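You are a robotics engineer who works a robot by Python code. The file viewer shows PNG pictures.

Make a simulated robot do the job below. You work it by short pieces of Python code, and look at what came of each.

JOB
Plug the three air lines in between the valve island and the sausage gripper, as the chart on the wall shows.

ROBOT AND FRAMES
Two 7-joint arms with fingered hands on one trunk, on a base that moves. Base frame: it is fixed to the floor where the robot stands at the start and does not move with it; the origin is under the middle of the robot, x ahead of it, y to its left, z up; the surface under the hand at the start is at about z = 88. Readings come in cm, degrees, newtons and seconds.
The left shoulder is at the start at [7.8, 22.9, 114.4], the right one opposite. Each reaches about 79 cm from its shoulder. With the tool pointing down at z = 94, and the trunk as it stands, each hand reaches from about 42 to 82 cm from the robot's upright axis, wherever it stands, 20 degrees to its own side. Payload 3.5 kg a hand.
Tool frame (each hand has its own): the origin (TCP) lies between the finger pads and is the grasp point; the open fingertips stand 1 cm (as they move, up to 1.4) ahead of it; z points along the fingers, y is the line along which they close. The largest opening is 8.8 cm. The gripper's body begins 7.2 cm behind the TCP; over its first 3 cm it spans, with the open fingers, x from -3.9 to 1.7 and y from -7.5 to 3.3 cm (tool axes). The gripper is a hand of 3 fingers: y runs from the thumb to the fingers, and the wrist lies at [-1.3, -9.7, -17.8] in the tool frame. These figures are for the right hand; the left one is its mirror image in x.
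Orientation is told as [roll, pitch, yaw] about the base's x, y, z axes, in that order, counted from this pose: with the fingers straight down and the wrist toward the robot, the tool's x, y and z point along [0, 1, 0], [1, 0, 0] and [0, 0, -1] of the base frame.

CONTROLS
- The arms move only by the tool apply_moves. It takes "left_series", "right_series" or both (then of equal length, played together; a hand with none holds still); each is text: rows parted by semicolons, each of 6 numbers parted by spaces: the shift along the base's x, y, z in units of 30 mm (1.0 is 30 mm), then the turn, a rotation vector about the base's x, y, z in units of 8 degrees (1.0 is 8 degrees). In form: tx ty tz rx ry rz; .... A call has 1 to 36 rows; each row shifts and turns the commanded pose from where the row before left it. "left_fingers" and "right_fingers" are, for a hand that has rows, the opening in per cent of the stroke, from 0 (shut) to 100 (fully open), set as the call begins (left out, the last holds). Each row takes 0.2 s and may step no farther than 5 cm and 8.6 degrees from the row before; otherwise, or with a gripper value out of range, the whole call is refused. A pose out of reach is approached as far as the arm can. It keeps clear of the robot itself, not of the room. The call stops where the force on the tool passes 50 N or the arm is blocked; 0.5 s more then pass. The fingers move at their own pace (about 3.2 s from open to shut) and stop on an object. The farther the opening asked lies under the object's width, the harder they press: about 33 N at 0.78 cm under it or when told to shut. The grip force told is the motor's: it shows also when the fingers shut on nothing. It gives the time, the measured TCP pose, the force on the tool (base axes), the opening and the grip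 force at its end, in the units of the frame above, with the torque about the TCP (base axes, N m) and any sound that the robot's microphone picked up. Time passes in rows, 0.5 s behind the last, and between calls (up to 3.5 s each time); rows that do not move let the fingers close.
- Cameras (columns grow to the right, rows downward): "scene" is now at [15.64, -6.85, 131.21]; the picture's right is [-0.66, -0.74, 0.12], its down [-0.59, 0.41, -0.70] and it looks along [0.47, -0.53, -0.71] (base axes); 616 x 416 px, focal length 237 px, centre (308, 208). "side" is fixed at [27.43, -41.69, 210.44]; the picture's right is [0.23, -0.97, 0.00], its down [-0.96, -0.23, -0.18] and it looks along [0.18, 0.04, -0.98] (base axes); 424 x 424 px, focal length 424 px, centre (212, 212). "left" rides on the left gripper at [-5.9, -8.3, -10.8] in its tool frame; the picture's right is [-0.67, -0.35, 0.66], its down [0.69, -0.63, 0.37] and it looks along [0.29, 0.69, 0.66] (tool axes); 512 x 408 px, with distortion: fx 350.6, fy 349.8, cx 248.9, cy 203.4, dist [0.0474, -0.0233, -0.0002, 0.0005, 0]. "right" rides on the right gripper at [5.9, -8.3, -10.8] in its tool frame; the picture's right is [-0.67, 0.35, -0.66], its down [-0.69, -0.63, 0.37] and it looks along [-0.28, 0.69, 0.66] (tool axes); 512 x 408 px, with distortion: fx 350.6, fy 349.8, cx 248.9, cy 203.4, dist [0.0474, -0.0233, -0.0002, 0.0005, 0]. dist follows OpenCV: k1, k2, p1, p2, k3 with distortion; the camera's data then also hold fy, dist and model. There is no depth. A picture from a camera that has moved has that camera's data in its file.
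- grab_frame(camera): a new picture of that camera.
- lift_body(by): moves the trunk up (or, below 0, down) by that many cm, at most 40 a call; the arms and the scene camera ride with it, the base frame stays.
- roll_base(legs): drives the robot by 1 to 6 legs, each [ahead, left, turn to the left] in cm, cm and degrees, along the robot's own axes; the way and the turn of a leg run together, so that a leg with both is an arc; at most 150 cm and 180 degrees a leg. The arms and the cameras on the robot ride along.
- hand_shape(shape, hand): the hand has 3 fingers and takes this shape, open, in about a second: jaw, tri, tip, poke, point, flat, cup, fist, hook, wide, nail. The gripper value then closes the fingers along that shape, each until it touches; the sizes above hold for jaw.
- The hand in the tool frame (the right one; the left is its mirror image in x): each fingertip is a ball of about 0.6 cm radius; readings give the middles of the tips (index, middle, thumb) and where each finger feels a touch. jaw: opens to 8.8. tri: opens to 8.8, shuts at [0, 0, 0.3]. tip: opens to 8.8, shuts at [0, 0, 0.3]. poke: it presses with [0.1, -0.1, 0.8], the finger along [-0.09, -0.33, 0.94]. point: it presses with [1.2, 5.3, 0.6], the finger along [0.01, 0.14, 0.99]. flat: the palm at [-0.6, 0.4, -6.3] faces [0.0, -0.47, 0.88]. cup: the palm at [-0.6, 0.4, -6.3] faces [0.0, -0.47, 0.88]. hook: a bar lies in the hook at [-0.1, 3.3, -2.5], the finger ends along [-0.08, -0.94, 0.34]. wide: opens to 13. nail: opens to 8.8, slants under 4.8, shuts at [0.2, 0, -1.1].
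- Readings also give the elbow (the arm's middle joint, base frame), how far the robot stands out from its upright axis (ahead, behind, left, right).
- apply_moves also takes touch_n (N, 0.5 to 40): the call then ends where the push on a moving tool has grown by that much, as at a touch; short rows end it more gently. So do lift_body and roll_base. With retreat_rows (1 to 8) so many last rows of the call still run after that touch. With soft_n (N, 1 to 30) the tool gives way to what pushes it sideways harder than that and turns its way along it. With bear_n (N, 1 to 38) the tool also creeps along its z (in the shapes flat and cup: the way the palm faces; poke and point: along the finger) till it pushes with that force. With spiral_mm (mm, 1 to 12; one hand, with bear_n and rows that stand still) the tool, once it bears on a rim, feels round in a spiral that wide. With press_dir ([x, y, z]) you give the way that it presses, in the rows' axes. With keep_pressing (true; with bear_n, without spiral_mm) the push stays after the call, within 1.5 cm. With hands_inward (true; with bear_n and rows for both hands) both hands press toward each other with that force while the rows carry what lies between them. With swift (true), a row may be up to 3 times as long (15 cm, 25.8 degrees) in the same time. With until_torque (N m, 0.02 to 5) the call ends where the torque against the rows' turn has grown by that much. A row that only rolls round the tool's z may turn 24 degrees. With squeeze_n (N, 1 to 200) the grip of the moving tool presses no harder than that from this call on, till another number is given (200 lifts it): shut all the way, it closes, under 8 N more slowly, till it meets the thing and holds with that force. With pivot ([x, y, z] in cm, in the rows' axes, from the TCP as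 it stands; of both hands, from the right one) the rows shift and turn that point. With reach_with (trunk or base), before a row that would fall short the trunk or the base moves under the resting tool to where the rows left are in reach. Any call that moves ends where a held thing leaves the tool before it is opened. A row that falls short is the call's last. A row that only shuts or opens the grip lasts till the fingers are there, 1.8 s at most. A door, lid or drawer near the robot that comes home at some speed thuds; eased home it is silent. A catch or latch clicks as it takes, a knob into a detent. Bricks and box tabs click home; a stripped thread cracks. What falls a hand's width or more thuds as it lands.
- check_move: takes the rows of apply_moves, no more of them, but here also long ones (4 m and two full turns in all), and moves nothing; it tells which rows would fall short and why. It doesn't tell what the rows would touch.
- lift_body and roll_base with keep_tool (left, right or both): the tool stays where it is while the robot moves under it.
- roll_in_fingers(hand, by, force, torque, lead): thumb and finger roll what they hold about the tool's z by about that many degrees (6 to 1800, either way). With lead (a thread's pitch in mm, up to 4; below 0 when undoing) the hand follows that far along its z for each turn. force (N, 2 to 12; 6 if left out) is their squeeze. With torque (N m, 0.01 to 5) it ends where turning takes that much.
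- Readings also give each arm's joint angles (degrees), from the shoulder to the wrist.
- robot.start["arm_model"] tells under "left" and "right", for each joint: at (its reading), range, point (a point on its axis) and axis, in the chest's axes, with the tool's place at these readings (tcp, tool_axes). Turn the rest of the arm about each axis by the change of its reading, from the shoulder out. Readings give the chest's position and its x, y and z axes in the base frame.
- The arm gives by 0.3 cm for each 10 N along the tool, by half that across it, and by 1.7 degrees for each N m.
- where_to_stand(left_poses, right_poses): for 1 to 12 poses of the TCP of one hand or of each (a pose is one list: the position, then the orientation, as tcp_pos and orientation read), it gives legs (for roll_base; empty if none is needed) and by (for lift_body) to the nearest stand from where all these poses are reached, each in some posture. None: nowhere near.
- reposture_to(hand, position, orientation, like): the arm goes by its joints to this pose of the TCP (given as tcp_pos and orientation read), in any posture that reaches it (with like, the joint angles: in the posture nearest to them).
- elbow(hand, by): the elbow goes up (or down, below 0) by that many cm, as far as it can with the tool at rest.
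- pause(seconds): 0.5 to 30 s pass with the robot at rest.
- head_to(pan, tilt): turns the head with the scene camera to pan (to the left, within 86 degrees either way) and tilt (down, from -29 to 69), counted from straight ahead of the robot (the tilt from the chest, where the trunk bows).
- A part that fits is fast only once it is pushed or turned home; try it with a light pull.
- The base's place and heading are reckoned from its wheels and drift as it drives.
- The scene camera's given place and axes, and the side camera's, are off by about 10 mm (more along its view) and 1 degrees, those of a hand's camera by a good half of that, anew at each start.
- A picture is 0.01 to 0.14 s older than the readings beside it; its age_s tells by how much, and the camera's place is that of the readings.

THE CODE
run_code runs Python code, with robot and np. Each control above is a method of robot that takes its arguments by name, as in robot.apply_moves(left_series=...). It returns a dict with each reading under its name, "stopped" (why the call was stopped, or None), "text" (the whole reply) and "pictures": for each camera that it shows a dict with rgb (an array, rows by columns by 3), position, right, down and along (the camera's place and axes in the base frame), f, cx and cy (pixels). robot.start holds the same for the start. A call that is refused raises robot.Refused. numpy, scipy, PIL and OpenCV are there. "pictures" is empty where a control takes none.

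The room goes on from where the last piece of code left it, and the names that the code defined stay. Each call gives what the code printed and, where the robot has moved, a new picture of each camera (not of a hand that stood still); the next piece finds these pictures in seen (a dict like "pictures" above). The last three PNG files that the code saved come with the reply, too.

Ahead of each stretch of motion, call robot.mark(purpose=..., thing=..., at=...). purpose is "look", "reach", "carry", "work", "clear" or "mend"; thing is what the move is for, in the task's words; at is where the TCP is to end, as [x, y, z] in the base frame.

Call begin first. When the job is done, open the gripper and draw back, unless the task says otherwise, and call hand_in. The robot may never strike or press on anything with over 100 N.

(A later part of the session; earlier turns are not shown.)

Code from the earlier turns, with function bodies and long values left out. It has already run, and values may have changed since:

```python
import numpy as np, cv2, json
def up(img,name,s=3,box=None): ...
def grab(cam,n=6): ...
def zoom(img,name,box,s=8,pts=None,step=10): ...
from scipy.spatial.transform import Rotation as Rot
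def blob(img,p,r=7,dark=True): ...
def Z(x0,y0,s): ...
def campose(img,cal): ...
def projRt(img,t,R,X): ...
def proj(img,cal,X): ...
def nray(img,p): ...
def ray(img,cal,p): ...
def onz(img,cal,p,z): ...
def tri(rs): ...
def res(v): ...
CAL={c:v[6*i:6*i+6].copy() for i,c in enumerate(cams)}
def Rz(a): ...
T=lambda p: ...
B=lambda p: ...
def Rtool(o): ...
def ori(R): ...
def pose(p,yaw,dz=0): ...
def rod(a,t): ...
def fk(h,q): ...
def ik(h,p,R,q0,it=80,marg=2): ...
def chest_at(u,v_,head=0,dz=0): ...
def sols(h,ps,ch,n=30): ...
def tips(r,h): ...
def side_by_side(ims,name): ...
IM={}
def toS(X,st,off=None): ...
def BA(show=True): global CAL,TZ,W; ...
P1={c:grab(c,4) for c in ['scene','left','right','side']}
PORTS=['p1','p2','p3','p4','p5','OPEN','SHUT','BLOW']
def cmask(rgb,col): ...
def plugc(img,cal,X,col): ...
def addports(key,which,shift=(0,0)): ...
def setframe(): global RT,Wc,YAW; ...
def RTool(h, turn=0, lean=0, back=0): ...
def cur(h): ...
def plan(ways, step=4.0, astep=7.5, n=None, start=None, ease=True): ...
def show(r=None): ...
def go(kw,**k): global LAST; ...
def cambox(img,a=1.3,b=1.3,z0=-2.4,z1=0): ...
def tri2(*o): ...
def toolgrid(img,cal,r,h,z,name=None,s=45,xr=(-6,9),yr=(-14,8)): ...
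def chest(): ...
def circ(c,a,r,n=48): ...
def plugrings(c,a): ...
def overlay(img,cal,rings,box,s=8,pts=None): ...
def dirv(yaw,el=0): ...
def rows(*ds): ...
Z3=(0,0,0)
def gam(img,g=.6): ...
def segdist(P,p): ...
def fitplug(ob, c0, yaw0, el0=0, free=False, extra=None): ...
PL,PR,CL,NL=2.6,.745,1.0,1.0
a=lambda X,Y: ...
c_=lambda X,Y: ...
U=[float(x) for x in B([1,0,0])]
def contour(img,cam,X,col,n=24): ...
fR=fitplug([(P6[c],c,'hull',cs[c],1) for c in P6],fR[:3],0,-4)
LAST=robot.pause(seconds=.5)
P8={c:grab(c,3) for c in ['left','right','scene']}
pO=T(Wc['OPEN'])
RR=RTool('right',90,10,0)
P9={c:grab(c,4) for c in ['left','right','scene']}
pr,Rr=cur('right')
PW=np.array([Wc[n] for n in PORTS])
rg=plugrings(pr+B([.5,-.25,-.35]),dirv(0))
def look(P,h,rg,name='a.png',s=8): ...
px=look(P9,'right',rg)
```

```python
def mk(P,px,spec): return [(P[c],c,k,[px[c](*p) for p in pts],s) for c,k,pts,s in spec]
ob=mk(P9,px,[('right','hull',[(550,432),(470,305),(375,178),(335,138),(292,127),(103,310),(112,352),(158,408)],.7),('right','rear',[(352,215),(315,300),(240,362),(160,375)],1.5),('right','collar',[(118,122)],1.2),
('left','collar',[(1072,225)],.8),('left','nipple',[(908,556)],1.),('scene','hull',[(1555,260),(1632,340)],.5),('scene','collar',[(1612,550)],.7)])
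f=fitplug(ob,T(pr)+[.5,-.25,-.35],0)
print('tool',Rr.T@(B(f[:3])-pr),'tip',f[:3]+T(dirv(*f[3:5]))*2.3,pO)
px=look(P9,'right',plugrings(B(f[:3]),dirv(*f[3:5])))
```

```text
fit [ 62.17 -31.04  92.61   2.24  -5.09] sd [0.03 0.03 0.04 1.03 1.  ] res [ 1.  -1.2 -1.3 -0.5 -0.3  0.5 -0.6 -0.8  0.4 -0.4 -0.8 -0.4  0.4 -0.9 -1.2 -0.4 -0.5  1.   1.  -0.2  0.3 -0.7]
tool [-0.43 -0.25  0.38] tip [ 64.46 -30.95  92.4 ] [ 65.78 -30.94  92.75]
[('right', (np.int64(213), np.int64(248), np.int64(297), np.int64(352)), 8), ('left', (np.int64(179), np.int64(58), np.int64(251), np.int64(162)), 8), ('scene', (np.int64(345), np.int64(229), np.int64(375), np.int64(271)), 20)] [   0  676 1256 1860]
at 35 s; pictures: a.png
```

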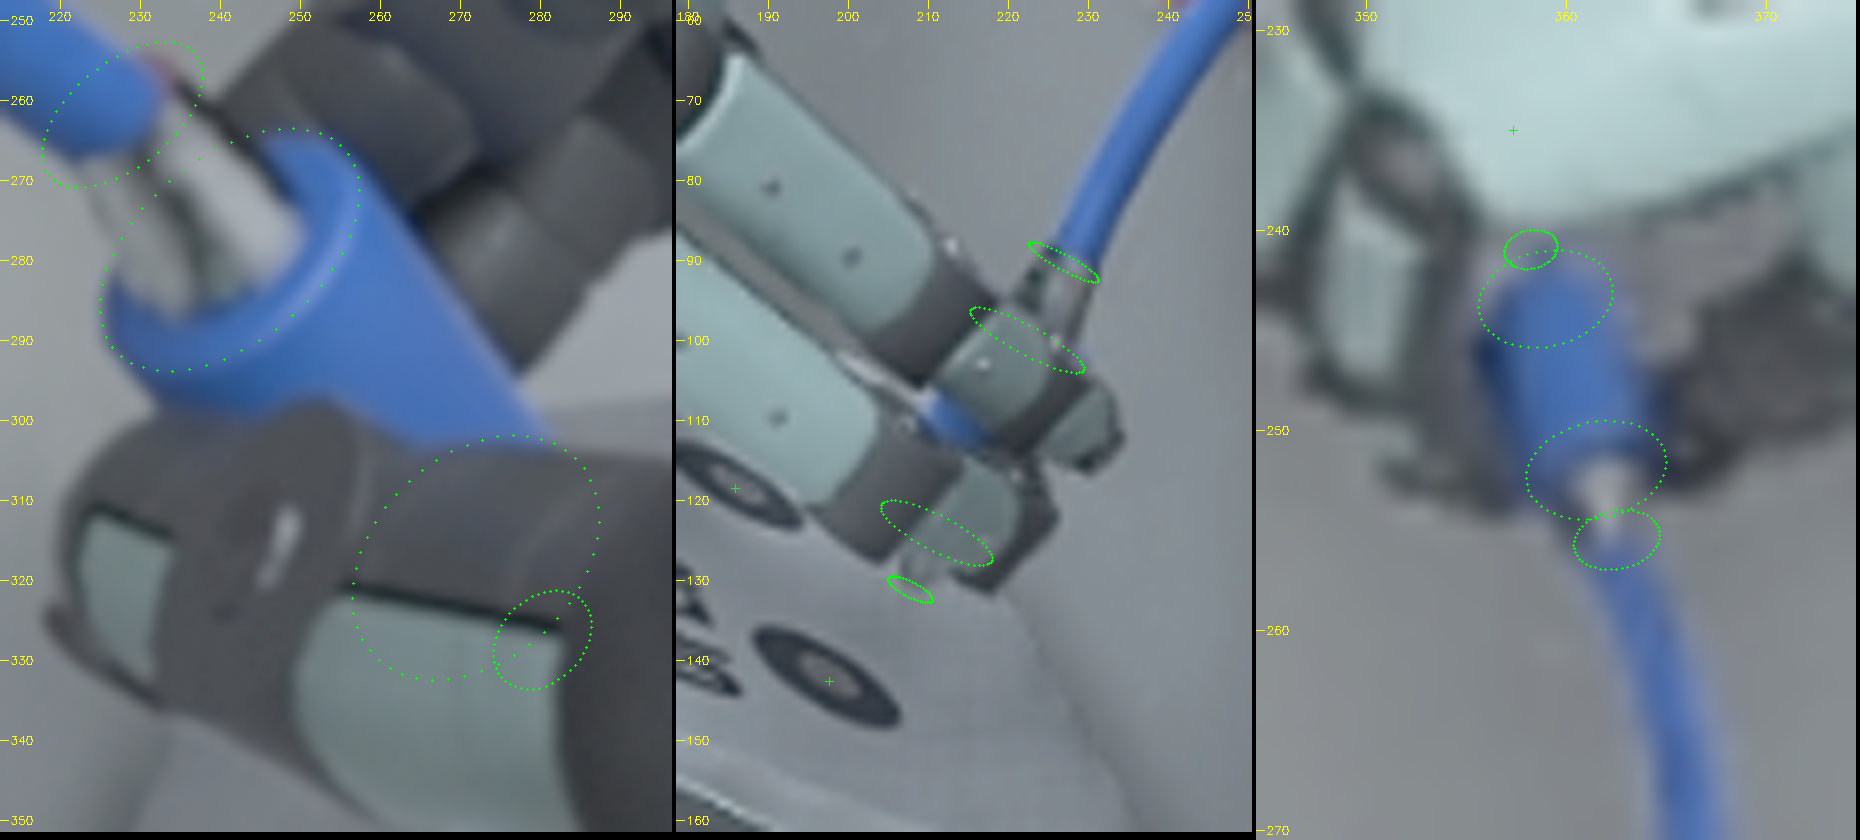

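```python
def aim(h,f,port,gap=.4):
    p,R=cur(h);a=dirv(*f[3:5]);u=dirv(0);ax=np.cross(a,u);Q=Rot.from_rotvec(ax/np.linalg.norm(ax)*np.arcsin(np.linalg.norm(ax))).as_matrix()
    c=Wc[port]-u*(PL/2+NL+gap);pn=c+Q@(p-B(f[:3]));return T(pn),Q@R
def slide(h,f,port,thing):
    pn,Rn=aim(h,f,port);k=plan({h:[(pn,Rn)]},step=.5,astep=2.5,ease=False);k[h+'_series']+='; '+rows((.3,0,0),*[(.2,0,0)]*6)
    print('tip at the face when u =',round(pn[0]+.4,2),pn)
    robot.mark(purpose='work',thing=thing,at=[float(x) for x in B(pn+[1.4,0,0])]);go(k,touch_n=5)
slide('right',f,'OPEN','blue air line into OPEN')
P={c:grab(c,3) for c in ['left','right','scene']}
px=look(P,'right',plugrings(Wc['OPEN']-dirv(0)*(PL/2+.5),dirv(0)))
```

```text
tip at the face when u = 62.97 [ 62.57 -30.67  93.01]
t 37.9 stopped: stopped in row 10 (right hand): the force on the tool changed by as much as was asked; the commanded pose now lies on the row's line, as far along as the tool got {'right_touch': [[0.48, 0.36, 0.26], [-0.86, 0.44, 0.18], [0.03, -0.98, 0.11]], "right joints allow a turn about the tool's z of": [150.0, -220.0], 'stopped in row 10 (right hand)': "the force on the tool changed by as much as was asked; the commanded pose now lies on the row's line, as far along as the tool got"}
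left [61.26 -9.65 97.88] [  9.9   -0.3  -89.77] F [ 0.27  0.73 -0.1 ] M [-0.02 -0.01  0.02] w 3.1 g 0.0 q [ 95.  65. -76. 103. 129. -58. -25.] tips [[-0.49, 2.01, 0.34], [1.0, 2.13, 0.39], [0.03, -2.14, 0.22]]
right [ 63.48 -30.64  92.97] [-14.7    0.3   87.83] F [ 0.82 -1.09 -0.1 ] M [ 0.01 -0.03 -0.02] w 0.73 g 20.1 q [ 56.  42. -25. 102. 105. -97. -12.] tips [[0.52, 0.59, 0.37], [-0.96, 0.87, 0.32], [-0.02, -1.38, 0.16]]
[('right', (np.int64(218), np.int64(243), np.int64(302), np.int64(347)), 8), ('left', (np.int64(169), np.int64(78), np.int64(241), np.int64(182)), 8), ('scene', (np.int64(345), np.int64(219), np.int64(375), np.int64(261)), 20)] [   0  676 1256 1860]
at 38 s; pictures: scene, right, side, a.png
```

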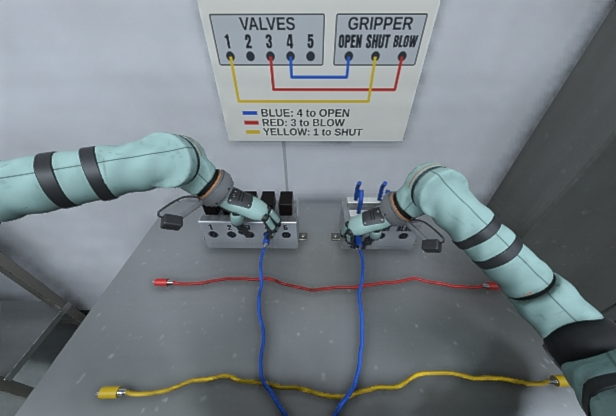

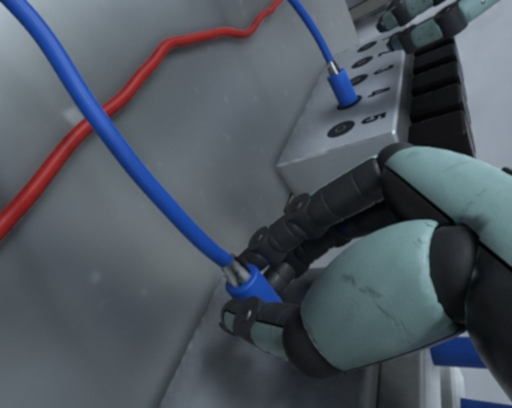

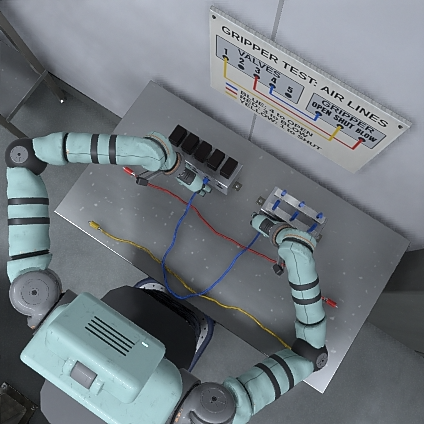

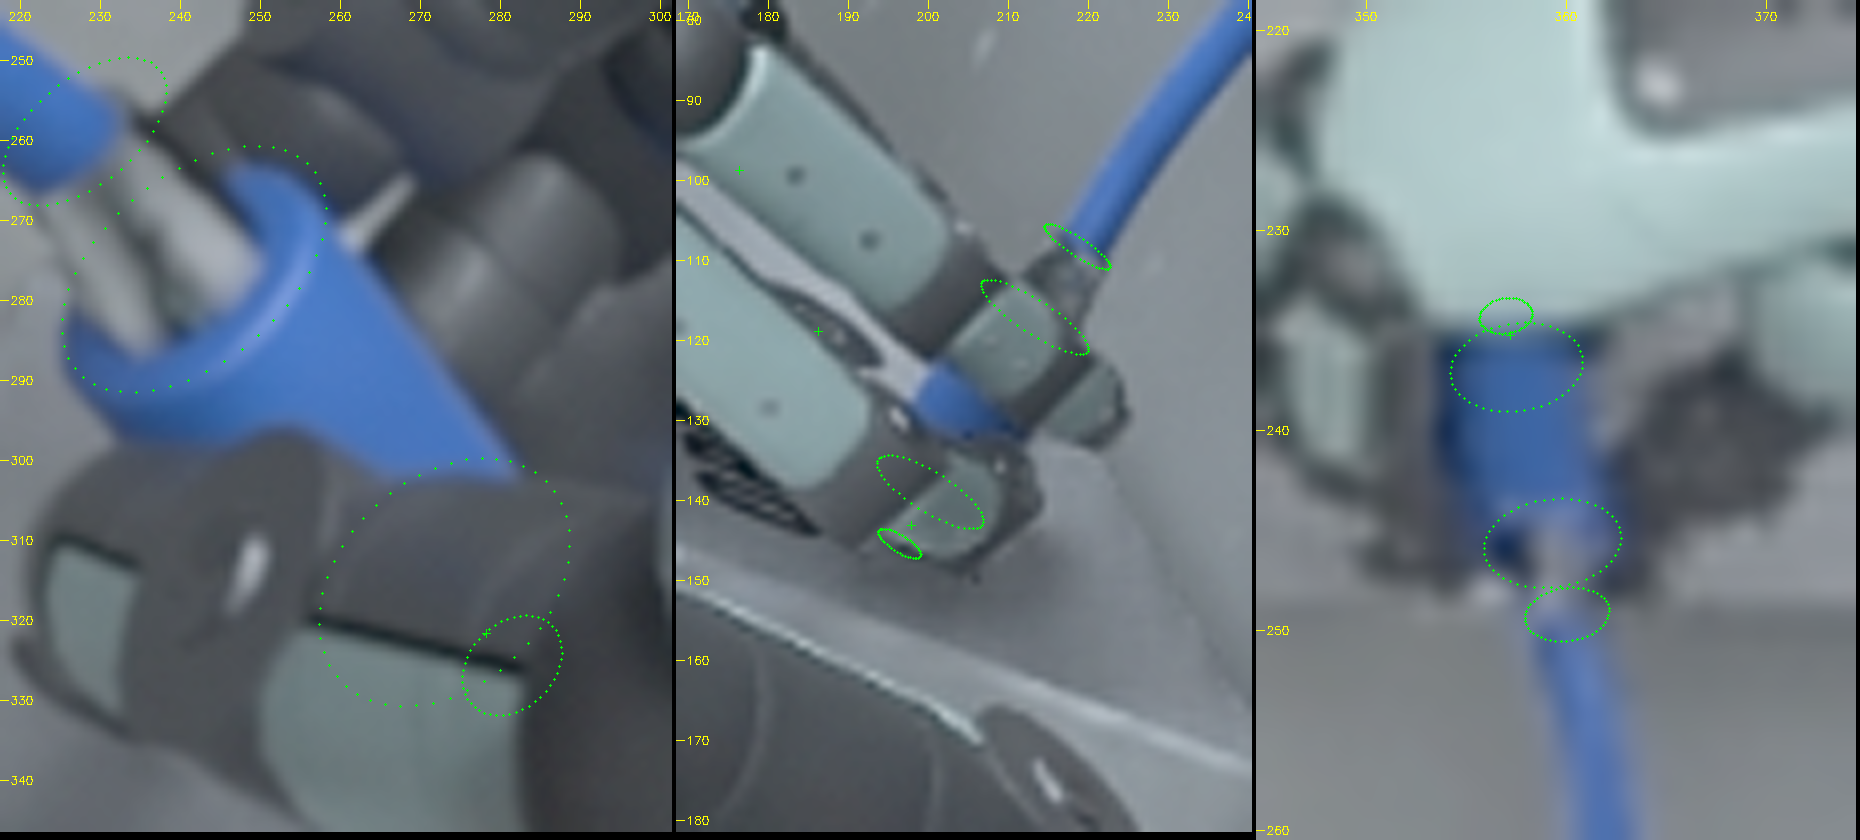

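```python
def press(h,n=18):
    go({h+'_series':rows(*[Z3]*6)},bear_n=n,press_dir=U);return 'snap' in str(LAST.get('heard'))
def tug(h):
    F=T(LAST[h+'_wrist_force'])[0];d=min(.95,max(.3,(5-F)*.046))
    go({h+'_series':rows((-d/3,0,0),(-d/3,0,0),(-d/3,0,0),Z3,Z3)});return T(LAST[h+'_mean force'])[0]
if press('right'): print('pull',tug('right'))
```

```text
t 39.5 stopped: None {'left_mean force': [-0.18, -0.03, 0.06], 'right_mean force': [-7.78, 3.36, -0.85], 'right_touch': [[0.61, 0.46, 0.22], [-0.95, 0.57, 0.17], [0.04, -0.97, 0.14]], "right joints allow a turn about the tool's z of": [150.0, -220.0]}
left [61.18 -9.61 97.9 ] [ 10.    -0.3  -89.77] F [-0.22  0.03 -0.4 ] M [-0.02 -0.01  0.  ] w 3.1 g 0.1 q [ 95.  64. -76. 102. 129. -59. -25.] tips [[-0.49, 2.01, 0.34], [1.0, 2.13, 0.39], [0.03, -2.14, 0.22]]
right [ 64.11 -30.67  92.89] [-14.6    0.3   87.93] F [-9.91  0.36  0.4 ] M [ 0.01 -0.02 -0.02] w 0.73 g 20.0 q [ 57.  42. -25. 100. 106. -97. -13.] tips [[0.73, 0.54, 0.45], [-0.96, 0.87, 0.32], [0.21, -1.36, 0.22]]
at 39 s; pictures: scene, right, side
```

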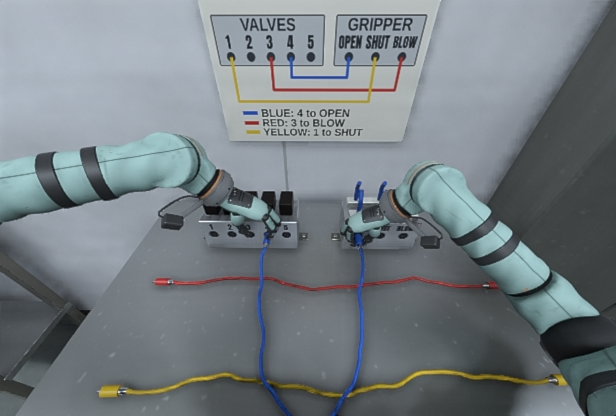

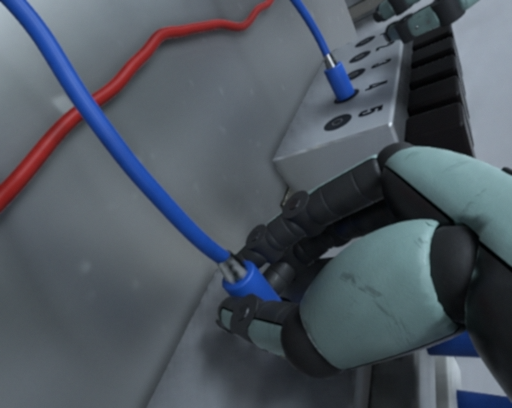

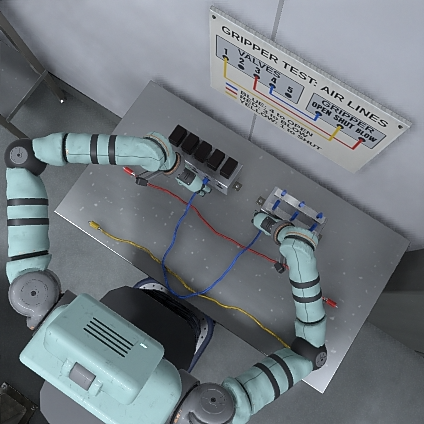

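```python
ok=press('right');print(ok)
P={c:grab(c,3) for c in ['left','right','scene']}
px=look(P,'right',plugrings(Wc['OPEN']-dirv(0)*(PL/2),dirv(0)))
```

```text
t 40.8 stopped: None {'left_mean force': [0.19, -0.14, -0.19], 'right_mean force': [-11.26, 3.19, -0.67], 'right_touch': [[0.62, 0.36, 0.14], [-1.02, 0.52, 0.27], [0.23, -0.9, 0.09]], "right joints allow a turn about the tool's z of": [160.0, -220.0], 'heard': 'snap'}
left [61.23 -9.7  98.05] [ 10.    -0.3  -89.77] F [ 0.32 -0.31  0.4 ] M [ 0.02 -0.    0.03] w 3.1 g 0.1 q [ 95.  64. -76. 102. 129. -59. -25.] tips [[-0.49, 2.01, 0.34], [1.0, 2.13, 0.39], [0.03, -2.14, 0.22]]
right [ 64.36 -30.66  93.06] [-14.6    0.3   87.93] F [-14.26  -1.42  -1.2 ] M [0.01 0.03 0.01] w 0.72 g 19.8 q [ 58.  41. -26.  98. 106. -97. -14.] tips [[0.73, 0.54, 0.45], [-0.96, 0.87, 0.32], [0.21, -1.36, 0.22]]
True
[('right', (np.int64(208), np.int64(238), np.int64(292), np.int64(342)), 8), ('left', (np.int64(169), np.int64(83), np.int64(241), np.int64(187)), 8), ('scene', (np.int64(345), np.int64(219), np.int64(375), np.int64(261)), 20)] [   0  676 1256 1860]
at 41 s; pictures: scene, side, a.png
```

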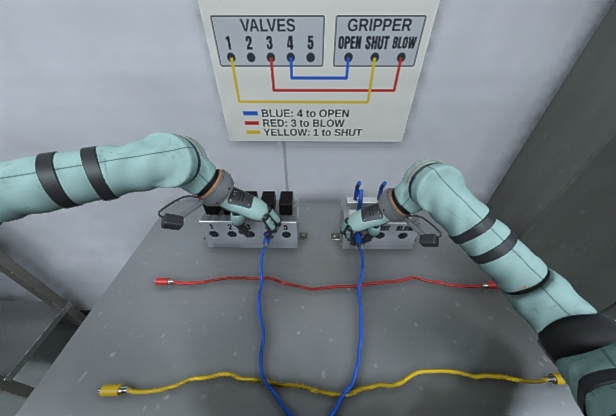

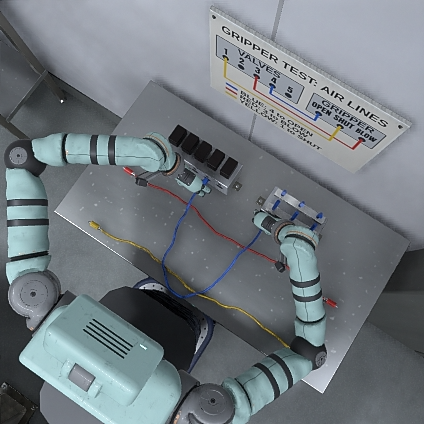

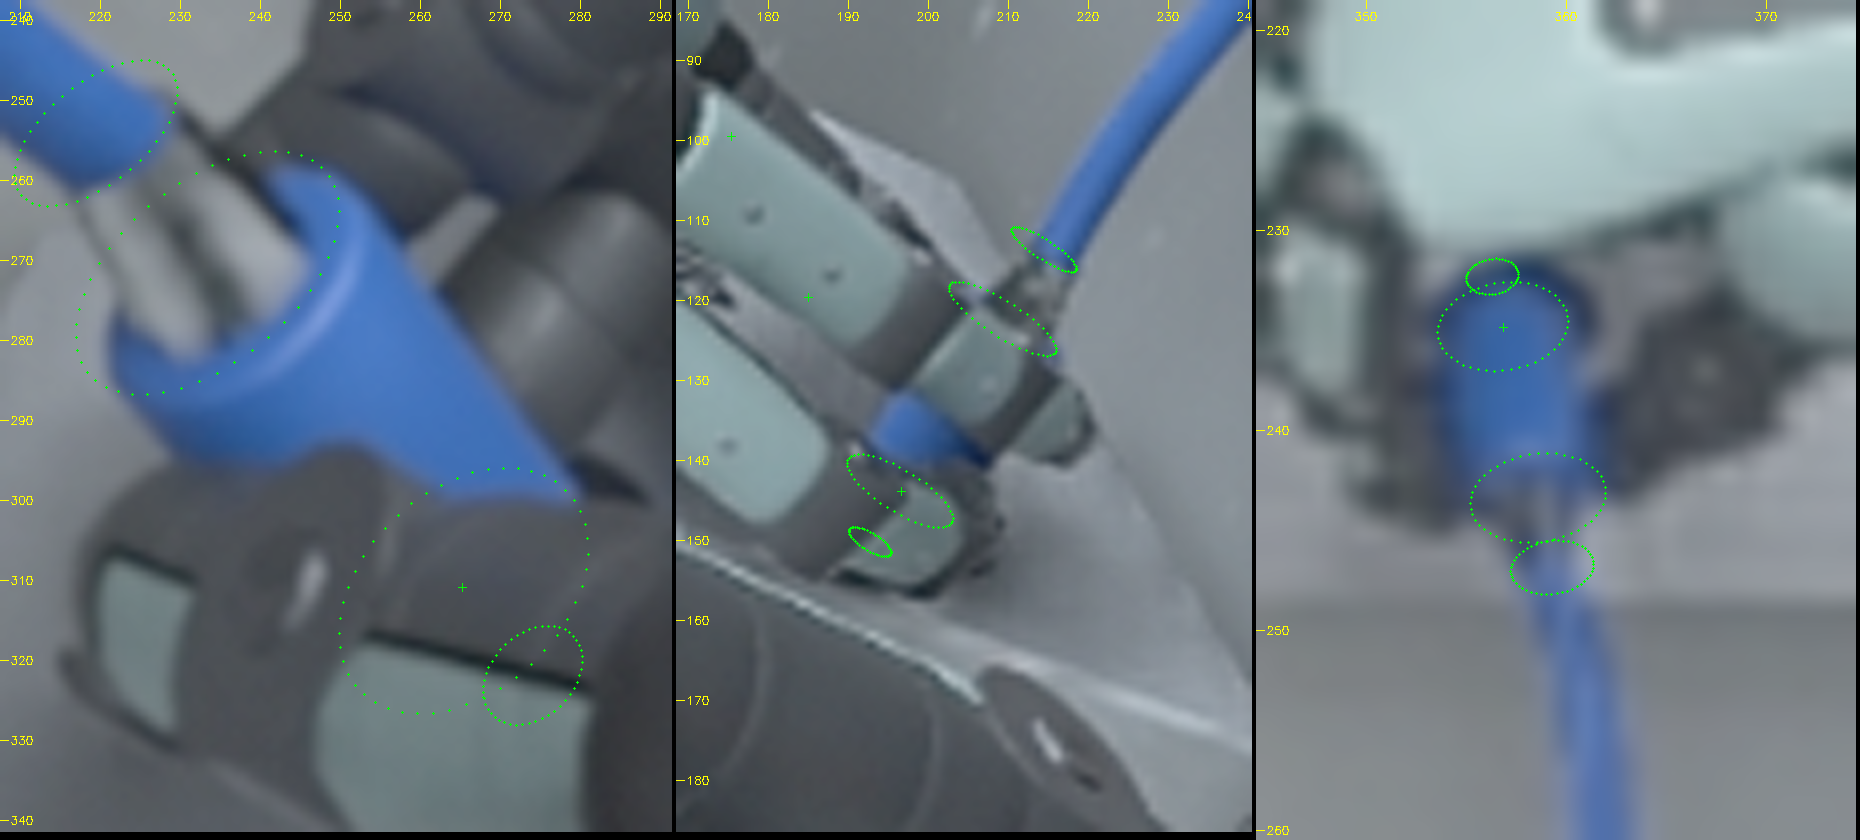

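```python
print('pull',tug('right'))
P={c:grab(c,3) for c in ['scene','side']}
for n in('rL','rR','yL'):
    q=plugc(P['scene'],CAL['scene'],Wc[n],n[0]);print(n,T(onz(P['scene'],CAL['scene'],q,88.68)),T(onz(P1['scene'],CAL['scene'],plugc(P1['scene'],CAL['scene'],Wc[n],n[0]),88.68)),T(Wc[n]))
zoom(P['side'],'a.png',(80,140,360,380),5)
```

```text
t 41.9 stopped: None {'left_mean force': [0.03, 0.19, -0.01], 'right_mean force': [1.94, -3.02, -0.22], 'right_touch': [[0.55, 0.34, 0.25], [-0.96, 0.5, 0.25], [-0.1, -1.0, 0.11]], "right joints allow a turn about the tool's z of": [150.0, -220.0]}
left [61.4  -9.74 97.86] [  9.9   -0.3  -89.67] F [-0.03  0.09 -0.2 ] M [0.01 0.   0.01] w 3.1 g 0.1 q [ 95.  65. -76. 103. 129. -58. -25.] tips [[-0.49, 2.01, 0.34], [1.0, 2.13, 0.39], [0.03, -2.14, 0.22]]
right [ 64.02 -30.73  93.05] [-14.7    0.3   87.53] F [ 3.65 -3.04 -1.1 ] M [-0.01 -0.03 -0.04] w 0.72 g 19.9 q [ 57.  42. -25. 101. 105. -97. -12.] tips [[0.58, 0.62, 0.31], [-1.01, 0.77, 0.36], [-0.15, -1.4, 0.26]]
pull 2.849548799740741
rL [55.9  11.34 88.68] [55.9  11.34 88.68] [55.83 11.26 88.72]
rR [ 55.63 -58.14  88.68] [ 55.71 -58.69  88.68] [ 55.67 -58.49  89.  ]
yL [37.24 10.24 88.68] [37.24 10.21 88.68] [37.17 10.07 88.79]
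at 42 s; pictures: scene, right, side, a.png
```

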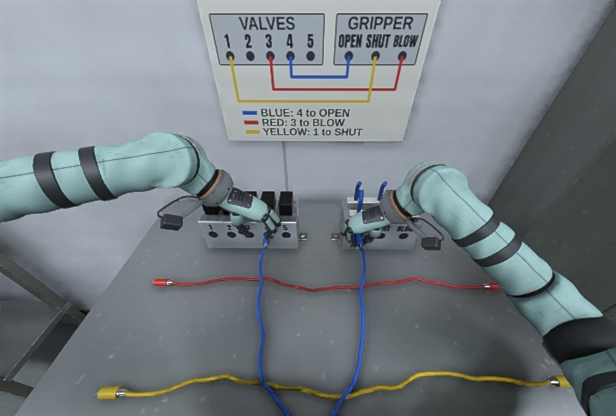

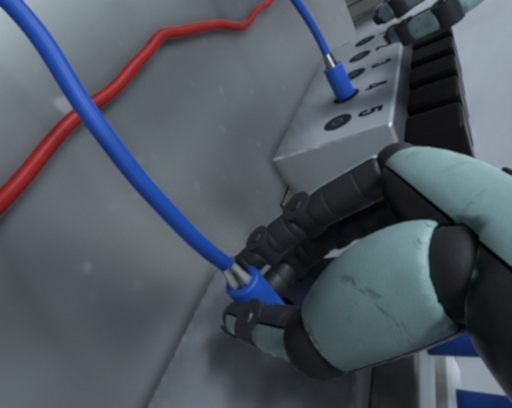

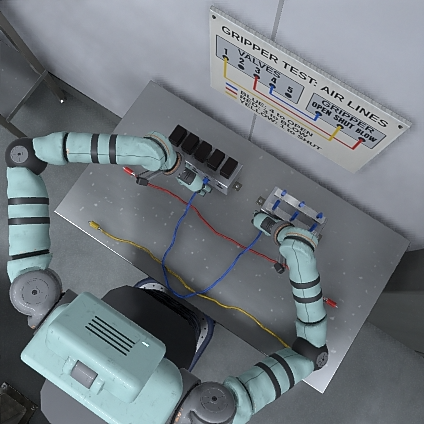

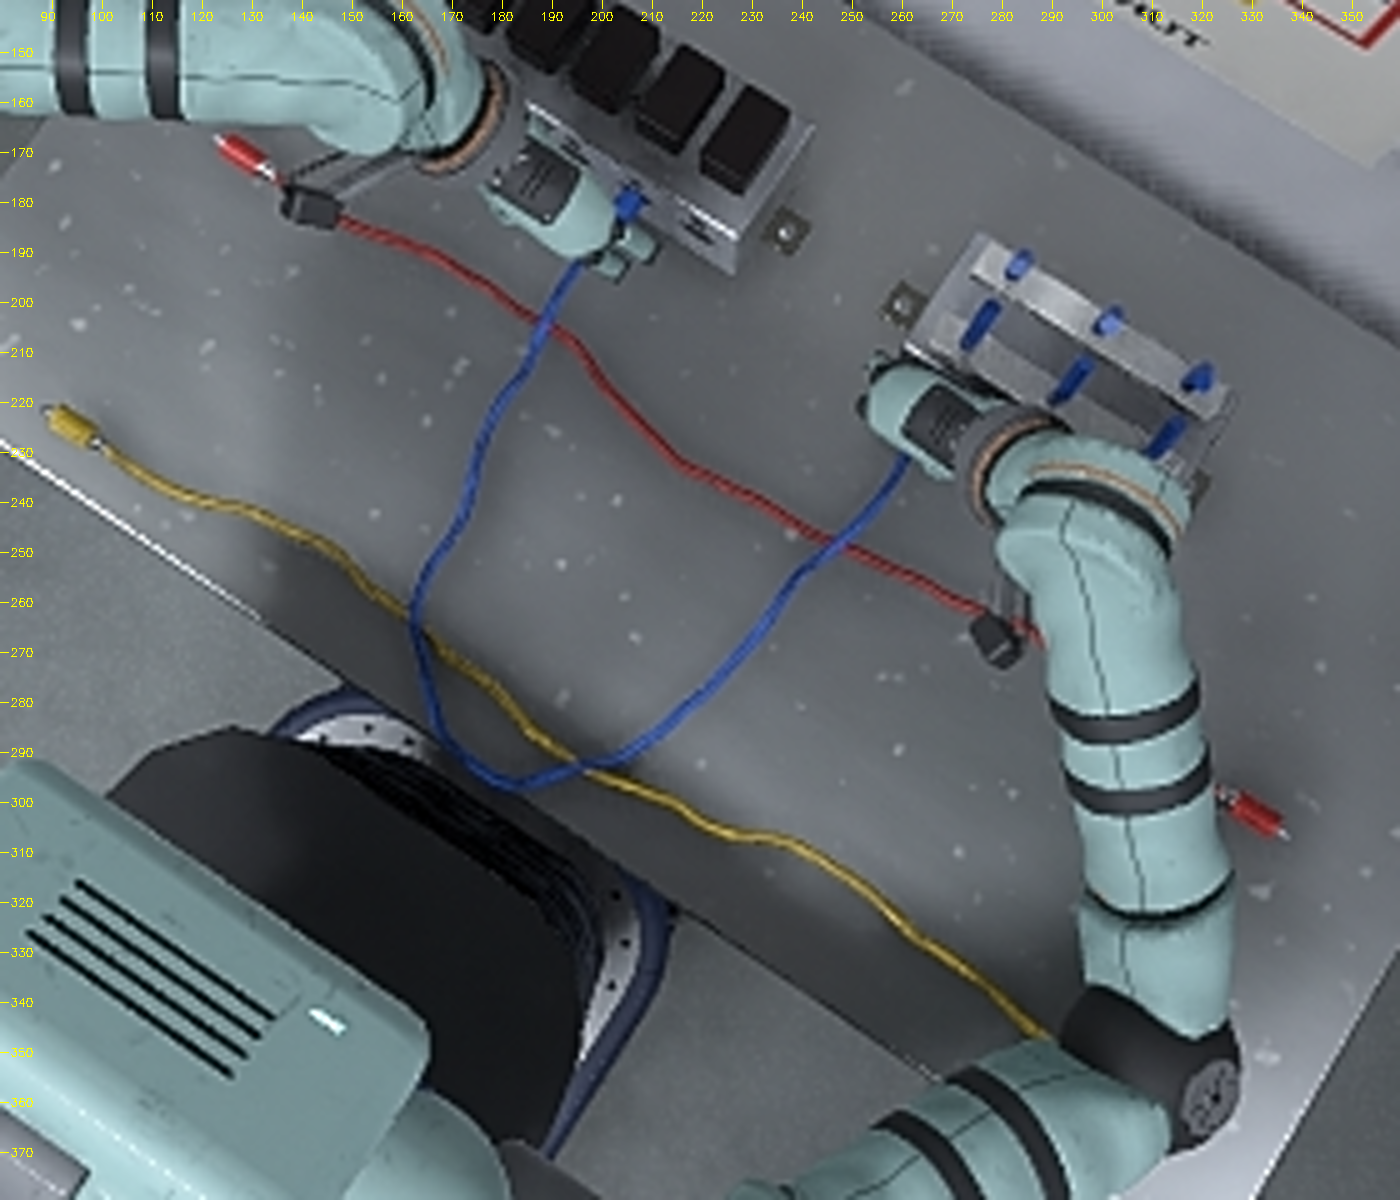

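```python
rL=np.array([55.85,11.25,88.68]);rR=np.array([55.7,-58.1,88.68])
RL=RTool('left',0,8,0);RR=RTool('right',0,8,0);pr,Rr=cur('right');pl,Rl=cur('left')
robot.mark(purpose='clear',thing='blue air line',at=[float(x) for x in pr+B([-1,0,3])])
go(dict(right_series=rows((.2,0,0),Z3,Z3,Z3,(-.2,0,.7),(-.6,0,1.8))),right_fingers=33)
w={'left':[((58.5,0,98.5),RTool('left',50,8,0)),(rL+[0,-.45,3.2],RL)],'right':[((59.5,-41,98.5),RTool('right',58,9,0)),(rR+[0,.45,3.2],RR)]}
kw=plan(w,step=3.2,astep=7.5);c=robot.check_move(**kw);print(c['text'].split('\n')[0])
def sim(kw):
    c,A=chest()
    for k,sr in kw.items():
        h=k.split('_')[0];p,R=cur(h);q=LAST[h+'_joint angles'];E=[]
        for row in sr.split(';'):
            x=np.array(row.split(),float);p=p+3*x[:3];R=Rot.from_rotvec(np.radians(8*x[3:])).as_matrix()@R
            q,e=ik(h,A.T@(p-c),A.T@R,q);E.append(T(A@fk(h,q)[2][3]+c))
        print(h,np.round(q),round(e,2),np.round(E[::2]).tolist())
sim(kw)
if c['text'].startswith('every row') and LAST['right_width']>2.5:
    robot.mark(purpose='reach',thing='both plugs of the red air line',at=[float(x) for x in B(rR)]);go(kw);print(T(LAST['left_elbow']),T(LAST['right_elbow']))
```

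```text
t 43.5 stopped: None {"right joints allow a turn about the tool's z of": [150.0, -230.0]}
left [61.27 -9.68 98.01] [  9.9   -0.3  -89.77] F [-0.09 -0.35 -0.6 ] M [-0.02  0.   -0.04] w 3.1 g 0.1 q [ 95.  65. -76. 103. 129. -58. -25.] tips [[-0.49, 2.01, 0.34], [1.0, 2.13, 0.39], [0.03, -2.14, 0.22]]
right [ 63.28 -30.76  95.49] [-14.7    0.2   87.73] F [-0.28  1.07  0.1 ] M [ 0.01  0.01 -0.01] w 2.81 g 0.1 q [ 59.  44. -26. 102. 109. -98.  -9.] tips [[0.55, 2.01, 0.35], [-1.04, 1.99, 0.31], [-0.05, -2.18, 0.36]]
every row is in reach
left [ 95.  92. -95. 134.  70. -73.  95.] 0.02 [[41.0, 24.0, 118.0], [38.0, 26.0, 119.0], [35.0, 28.0, 121.0], [33.0, 30.0, 121.0], [31.0, 30.0, 121.0], [30.0, 31.0, 121.0], [30.0, 31.0, 120.0], [30.0, 31.0, 120.0]]
right [ 14.  80.  -1. 125.  79. -87.  65.] 0.0 [[41.0, -59.0, 100.0], [39.0, -62.0, 102.0], [37.0, -65.0, 103.0], [33.0, -68.0, 104.0], [30.0, -70.0, 105.0], [26.0, -71.0, 106.0], [24.0, -72.0, 106.0], [22.0, -72.0, 106.0]]
t 47.0 stopped: None {"left joints allow a turn about the tool's z of": [140.0, -50.0], "right joints allow a turn about the tool's z of": [60.0, -130.0]}
left [55.98 10.81 91.84] [ 7.9   0.   -0.07] F [0.21 0.61 0.9 ] M [-0.01  0.01 -0.01] w 3.1 g 0.0 q [ 95.  92. -95. 134.  71. -72.  94.] tips [[-0.49, 2.01, 0.34], [1.0, 2.13, 0.39], [0.03, -2.14, 0.22]]
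right [ 55.56 -57.67  91.8 ] [-8.    0.    0.23] F [-0.13  0.06  0.3 ] M [ 0.02 -0.02  0.  ] w 2.81 g 0.0 q [ 14.  80.   0. 126.  80. -88.  65.] tips [[0.55, 2.01, 0.35], [-1.04, 1.99, 0.31], [-0.05, -2.18, 0.36]]
[ 29.86  31.2  119.81] [ 22.23 -72.68 105.63]
at 47 s; pictures: scene, right, left, side
```

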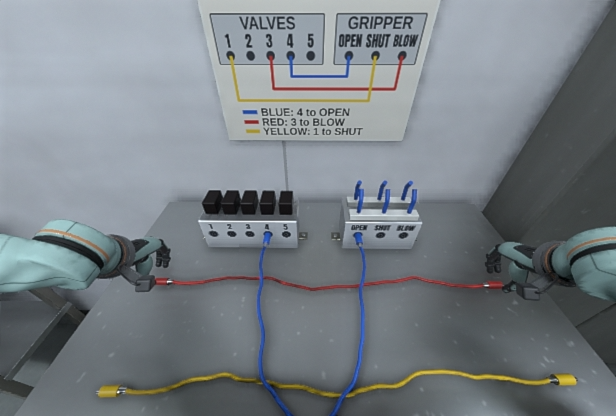

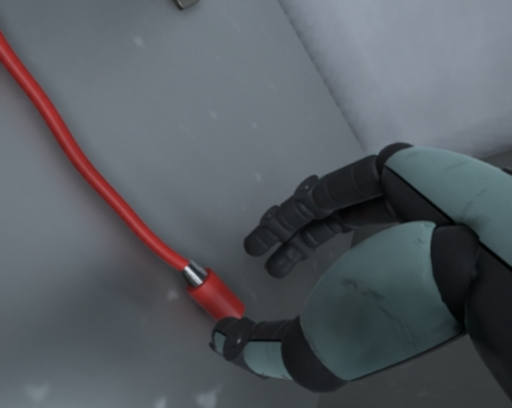

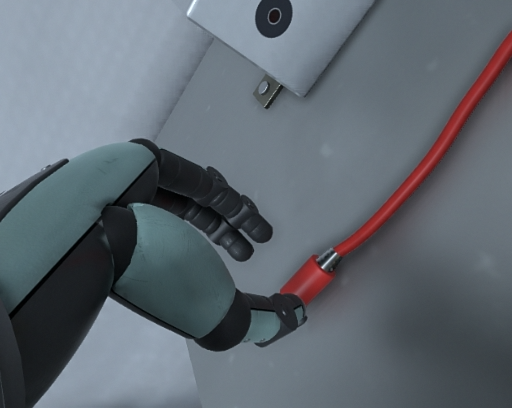

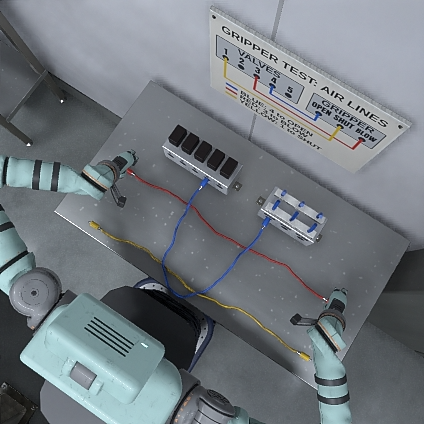

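```python
def lying(col,g):
    P={c:grab(c,3) for c in ['left','right']};out={};ims=[]
    for h,ymax,yaw in(('left',288,90),('right',312,-90)):
        cs=contour(P[h],h,B(g[h]),col,40);cs=cs[cs[:,1]<ymax]
        f=fitplug([(P[h],h,'hull',cs,1)],g[h],yaw,0,extra=lambda c,a:[(c[2]-88.66)/.02,a[2]/.005]);out[h]=f
        p=proj(P[h],CAL[h],B(f[:3])).astype(int);ims.append(overlay(P[h],CAL[h],plugrings(B(f[:3]),dirv(*f[3:5])),(p[0]-50,p[1]-50,p[0]+50,p[1]+50),7,cs))
    side_by_side(ims,'a.png');return out,P
fr,P=lying('r',{'left':rL,'right':rR})
IM['left10']=dict(P['left'],cam='left',stand=1);print(proj(P['left'],CAL['left'],Wc['p1']))
```

```text
fit [55.75 11.18 88.66 91.33  0.  ] sd [0.02 0.03 0.02 1.1  0.29] res [ 0.3  0.4  0.3  0.3  0.3  0.4  0.2  0.2  0.   0.1  0.1  0.1 -0.1 -0.1 -0.2 -0.4  0.7  0.6  0.4  0.3  0.5  0.5 -0.1 -0.9 -0.7  0.9  0.5 -0.1  0. ]
fit [ 55.77 -58.57  88.65 -90.61  -0.04] sd [0.02 0.03 0.02 0.88 0.29] res [ 0.8  2.  -0.4 -0.5  0.   0.2  0.3  0.3  0.4  0.3  0.5  0.7  0.9  1.5  1.1  0.6 -0.1 -0.3 -0.3 -0.1 -0.1 -0.1 -0.1 -0.1 -0.1 -0.1 -0.1  0.1  0.1  0.2  1.
 -0.3 -0.1]
[271.73  16.18]
at 47 s; pictures: a.png
```

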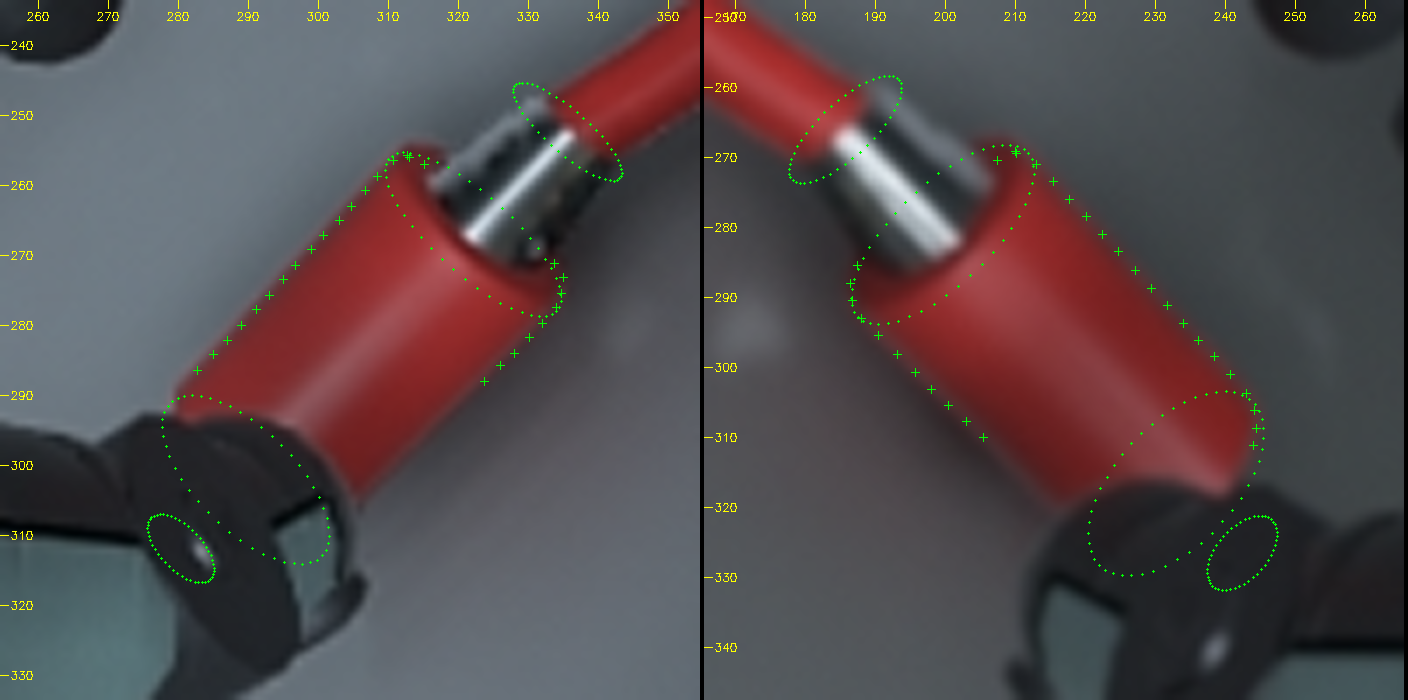

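```python
def pick(fr,z=89.08):
    w={}
    for h,sg in(('left',-1),('right',1)):
        f=fr[h];turn=sg*(f[3]+sg*90);w[h]=[((f[0]+.12,f[1]+sg*.42,z),RTool(h,turn,8,0))]
    go(plan(w,step=.9))
    go(dict(left_series=rows(Z3,(0,0,-.06),(0,0,-.06),*[Z3]*5),right_series=rows(Z3,(0,0,-.06),(0,0,-.06),*[Z3]*5)),left_fingers=0,right_fingers=0,squeeze_n=20)
    P={c:grab(c,3) for c in ['left','right']}
    side_by_side([overlay(gam(P[h]),CAL[h],plugrings(B(fr[h][:3]),dirv(*fr[h][3:5])),box,7) for h,box in(('left',(220,210,325,335)),('right',(200,225,305,350)))],'a.png')
pick(fr)
```

```text
t 48.3 stopped: None {'right_touch': [[0.89, 2.14, 0.95], None, None], "left joints allow a turn about the tool's z of": [150.0, -50.0], "right joints allow a turn about the tool's z of": [60.0, -140.0]}
left [55.81 10.89 89.08] [7.8  0.2  1.33] F [-0.06 -0.13 -0.3 ] M [-0.01 -0.01  0.  ] w 3.1 g 0.0 q [ 91.  90. -96. 133.  65. -72.  99.] tips [[-0.49, 2.01, 0.34], [1.0, 2.13, 0.39], [0.03, -2.14, 0.22]]
right [ 56.   -58.1   89.18] [-8.    0.2  -0.77] F [0.49 0.71 1.2 ] M [-0.01 -0.06 -0.03] w 2.82 g 0.1 q [ 14.  77.  -3. 124.  75. -87.  64.] tips [[0.55, 2.01, 0.35], [-1.04, 1.99, 0.31], [-0.05, -2.18, 0.36]]
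t 51.2 stopped: None {'left_mean force': [0.65, 0.31, 3.55], 'left_touch': [[-0.46, 0.58, 0.23], [0.76, 0.51, 0.43], [0.01, -0.85, 0.28]], 'right_mean force': [0.09, 0.22, 3.11], 'right_touch': [[0.28, 0.67, 0.43], [-0.92, 0.49, 0.41], [-0.03, -0.84, 0.32]], "left joints allow a turn about the tool's z of": [150.0, -50.0], "right joints allow a turn about the tool's z of": [60.0, -140.0]}
left [55.8  10.88 89.07] [7.9  0.2  1.33] F [0.49 0.71 4.4 ] M [0.04 0.   0.  ] w 0.86 g 19.4 q [ 91.  90. -96. 133.  65. -72.  99.] tips [[-0.47, 0.91, 0.36], [0.78, 0.77, 0.26], [-0.07, -1.3, 0.16]]
right [ 55.99 -58.15  89.17] [-8.1   0.2  -0.77] F [0.09 0.03 2.5 ] M [-0.01 -0.03 -0.03] w 0.66 g 19.6 q [ 14.  77.  -3. 124.  75. -87.  64.] tips [[0.29, 0.82, 0.39], [-0.88, 0.82, 0.33], [0.03, -1.17, 0.29]]
at 51 s; pictures: scene, right, left, side, a.png
```

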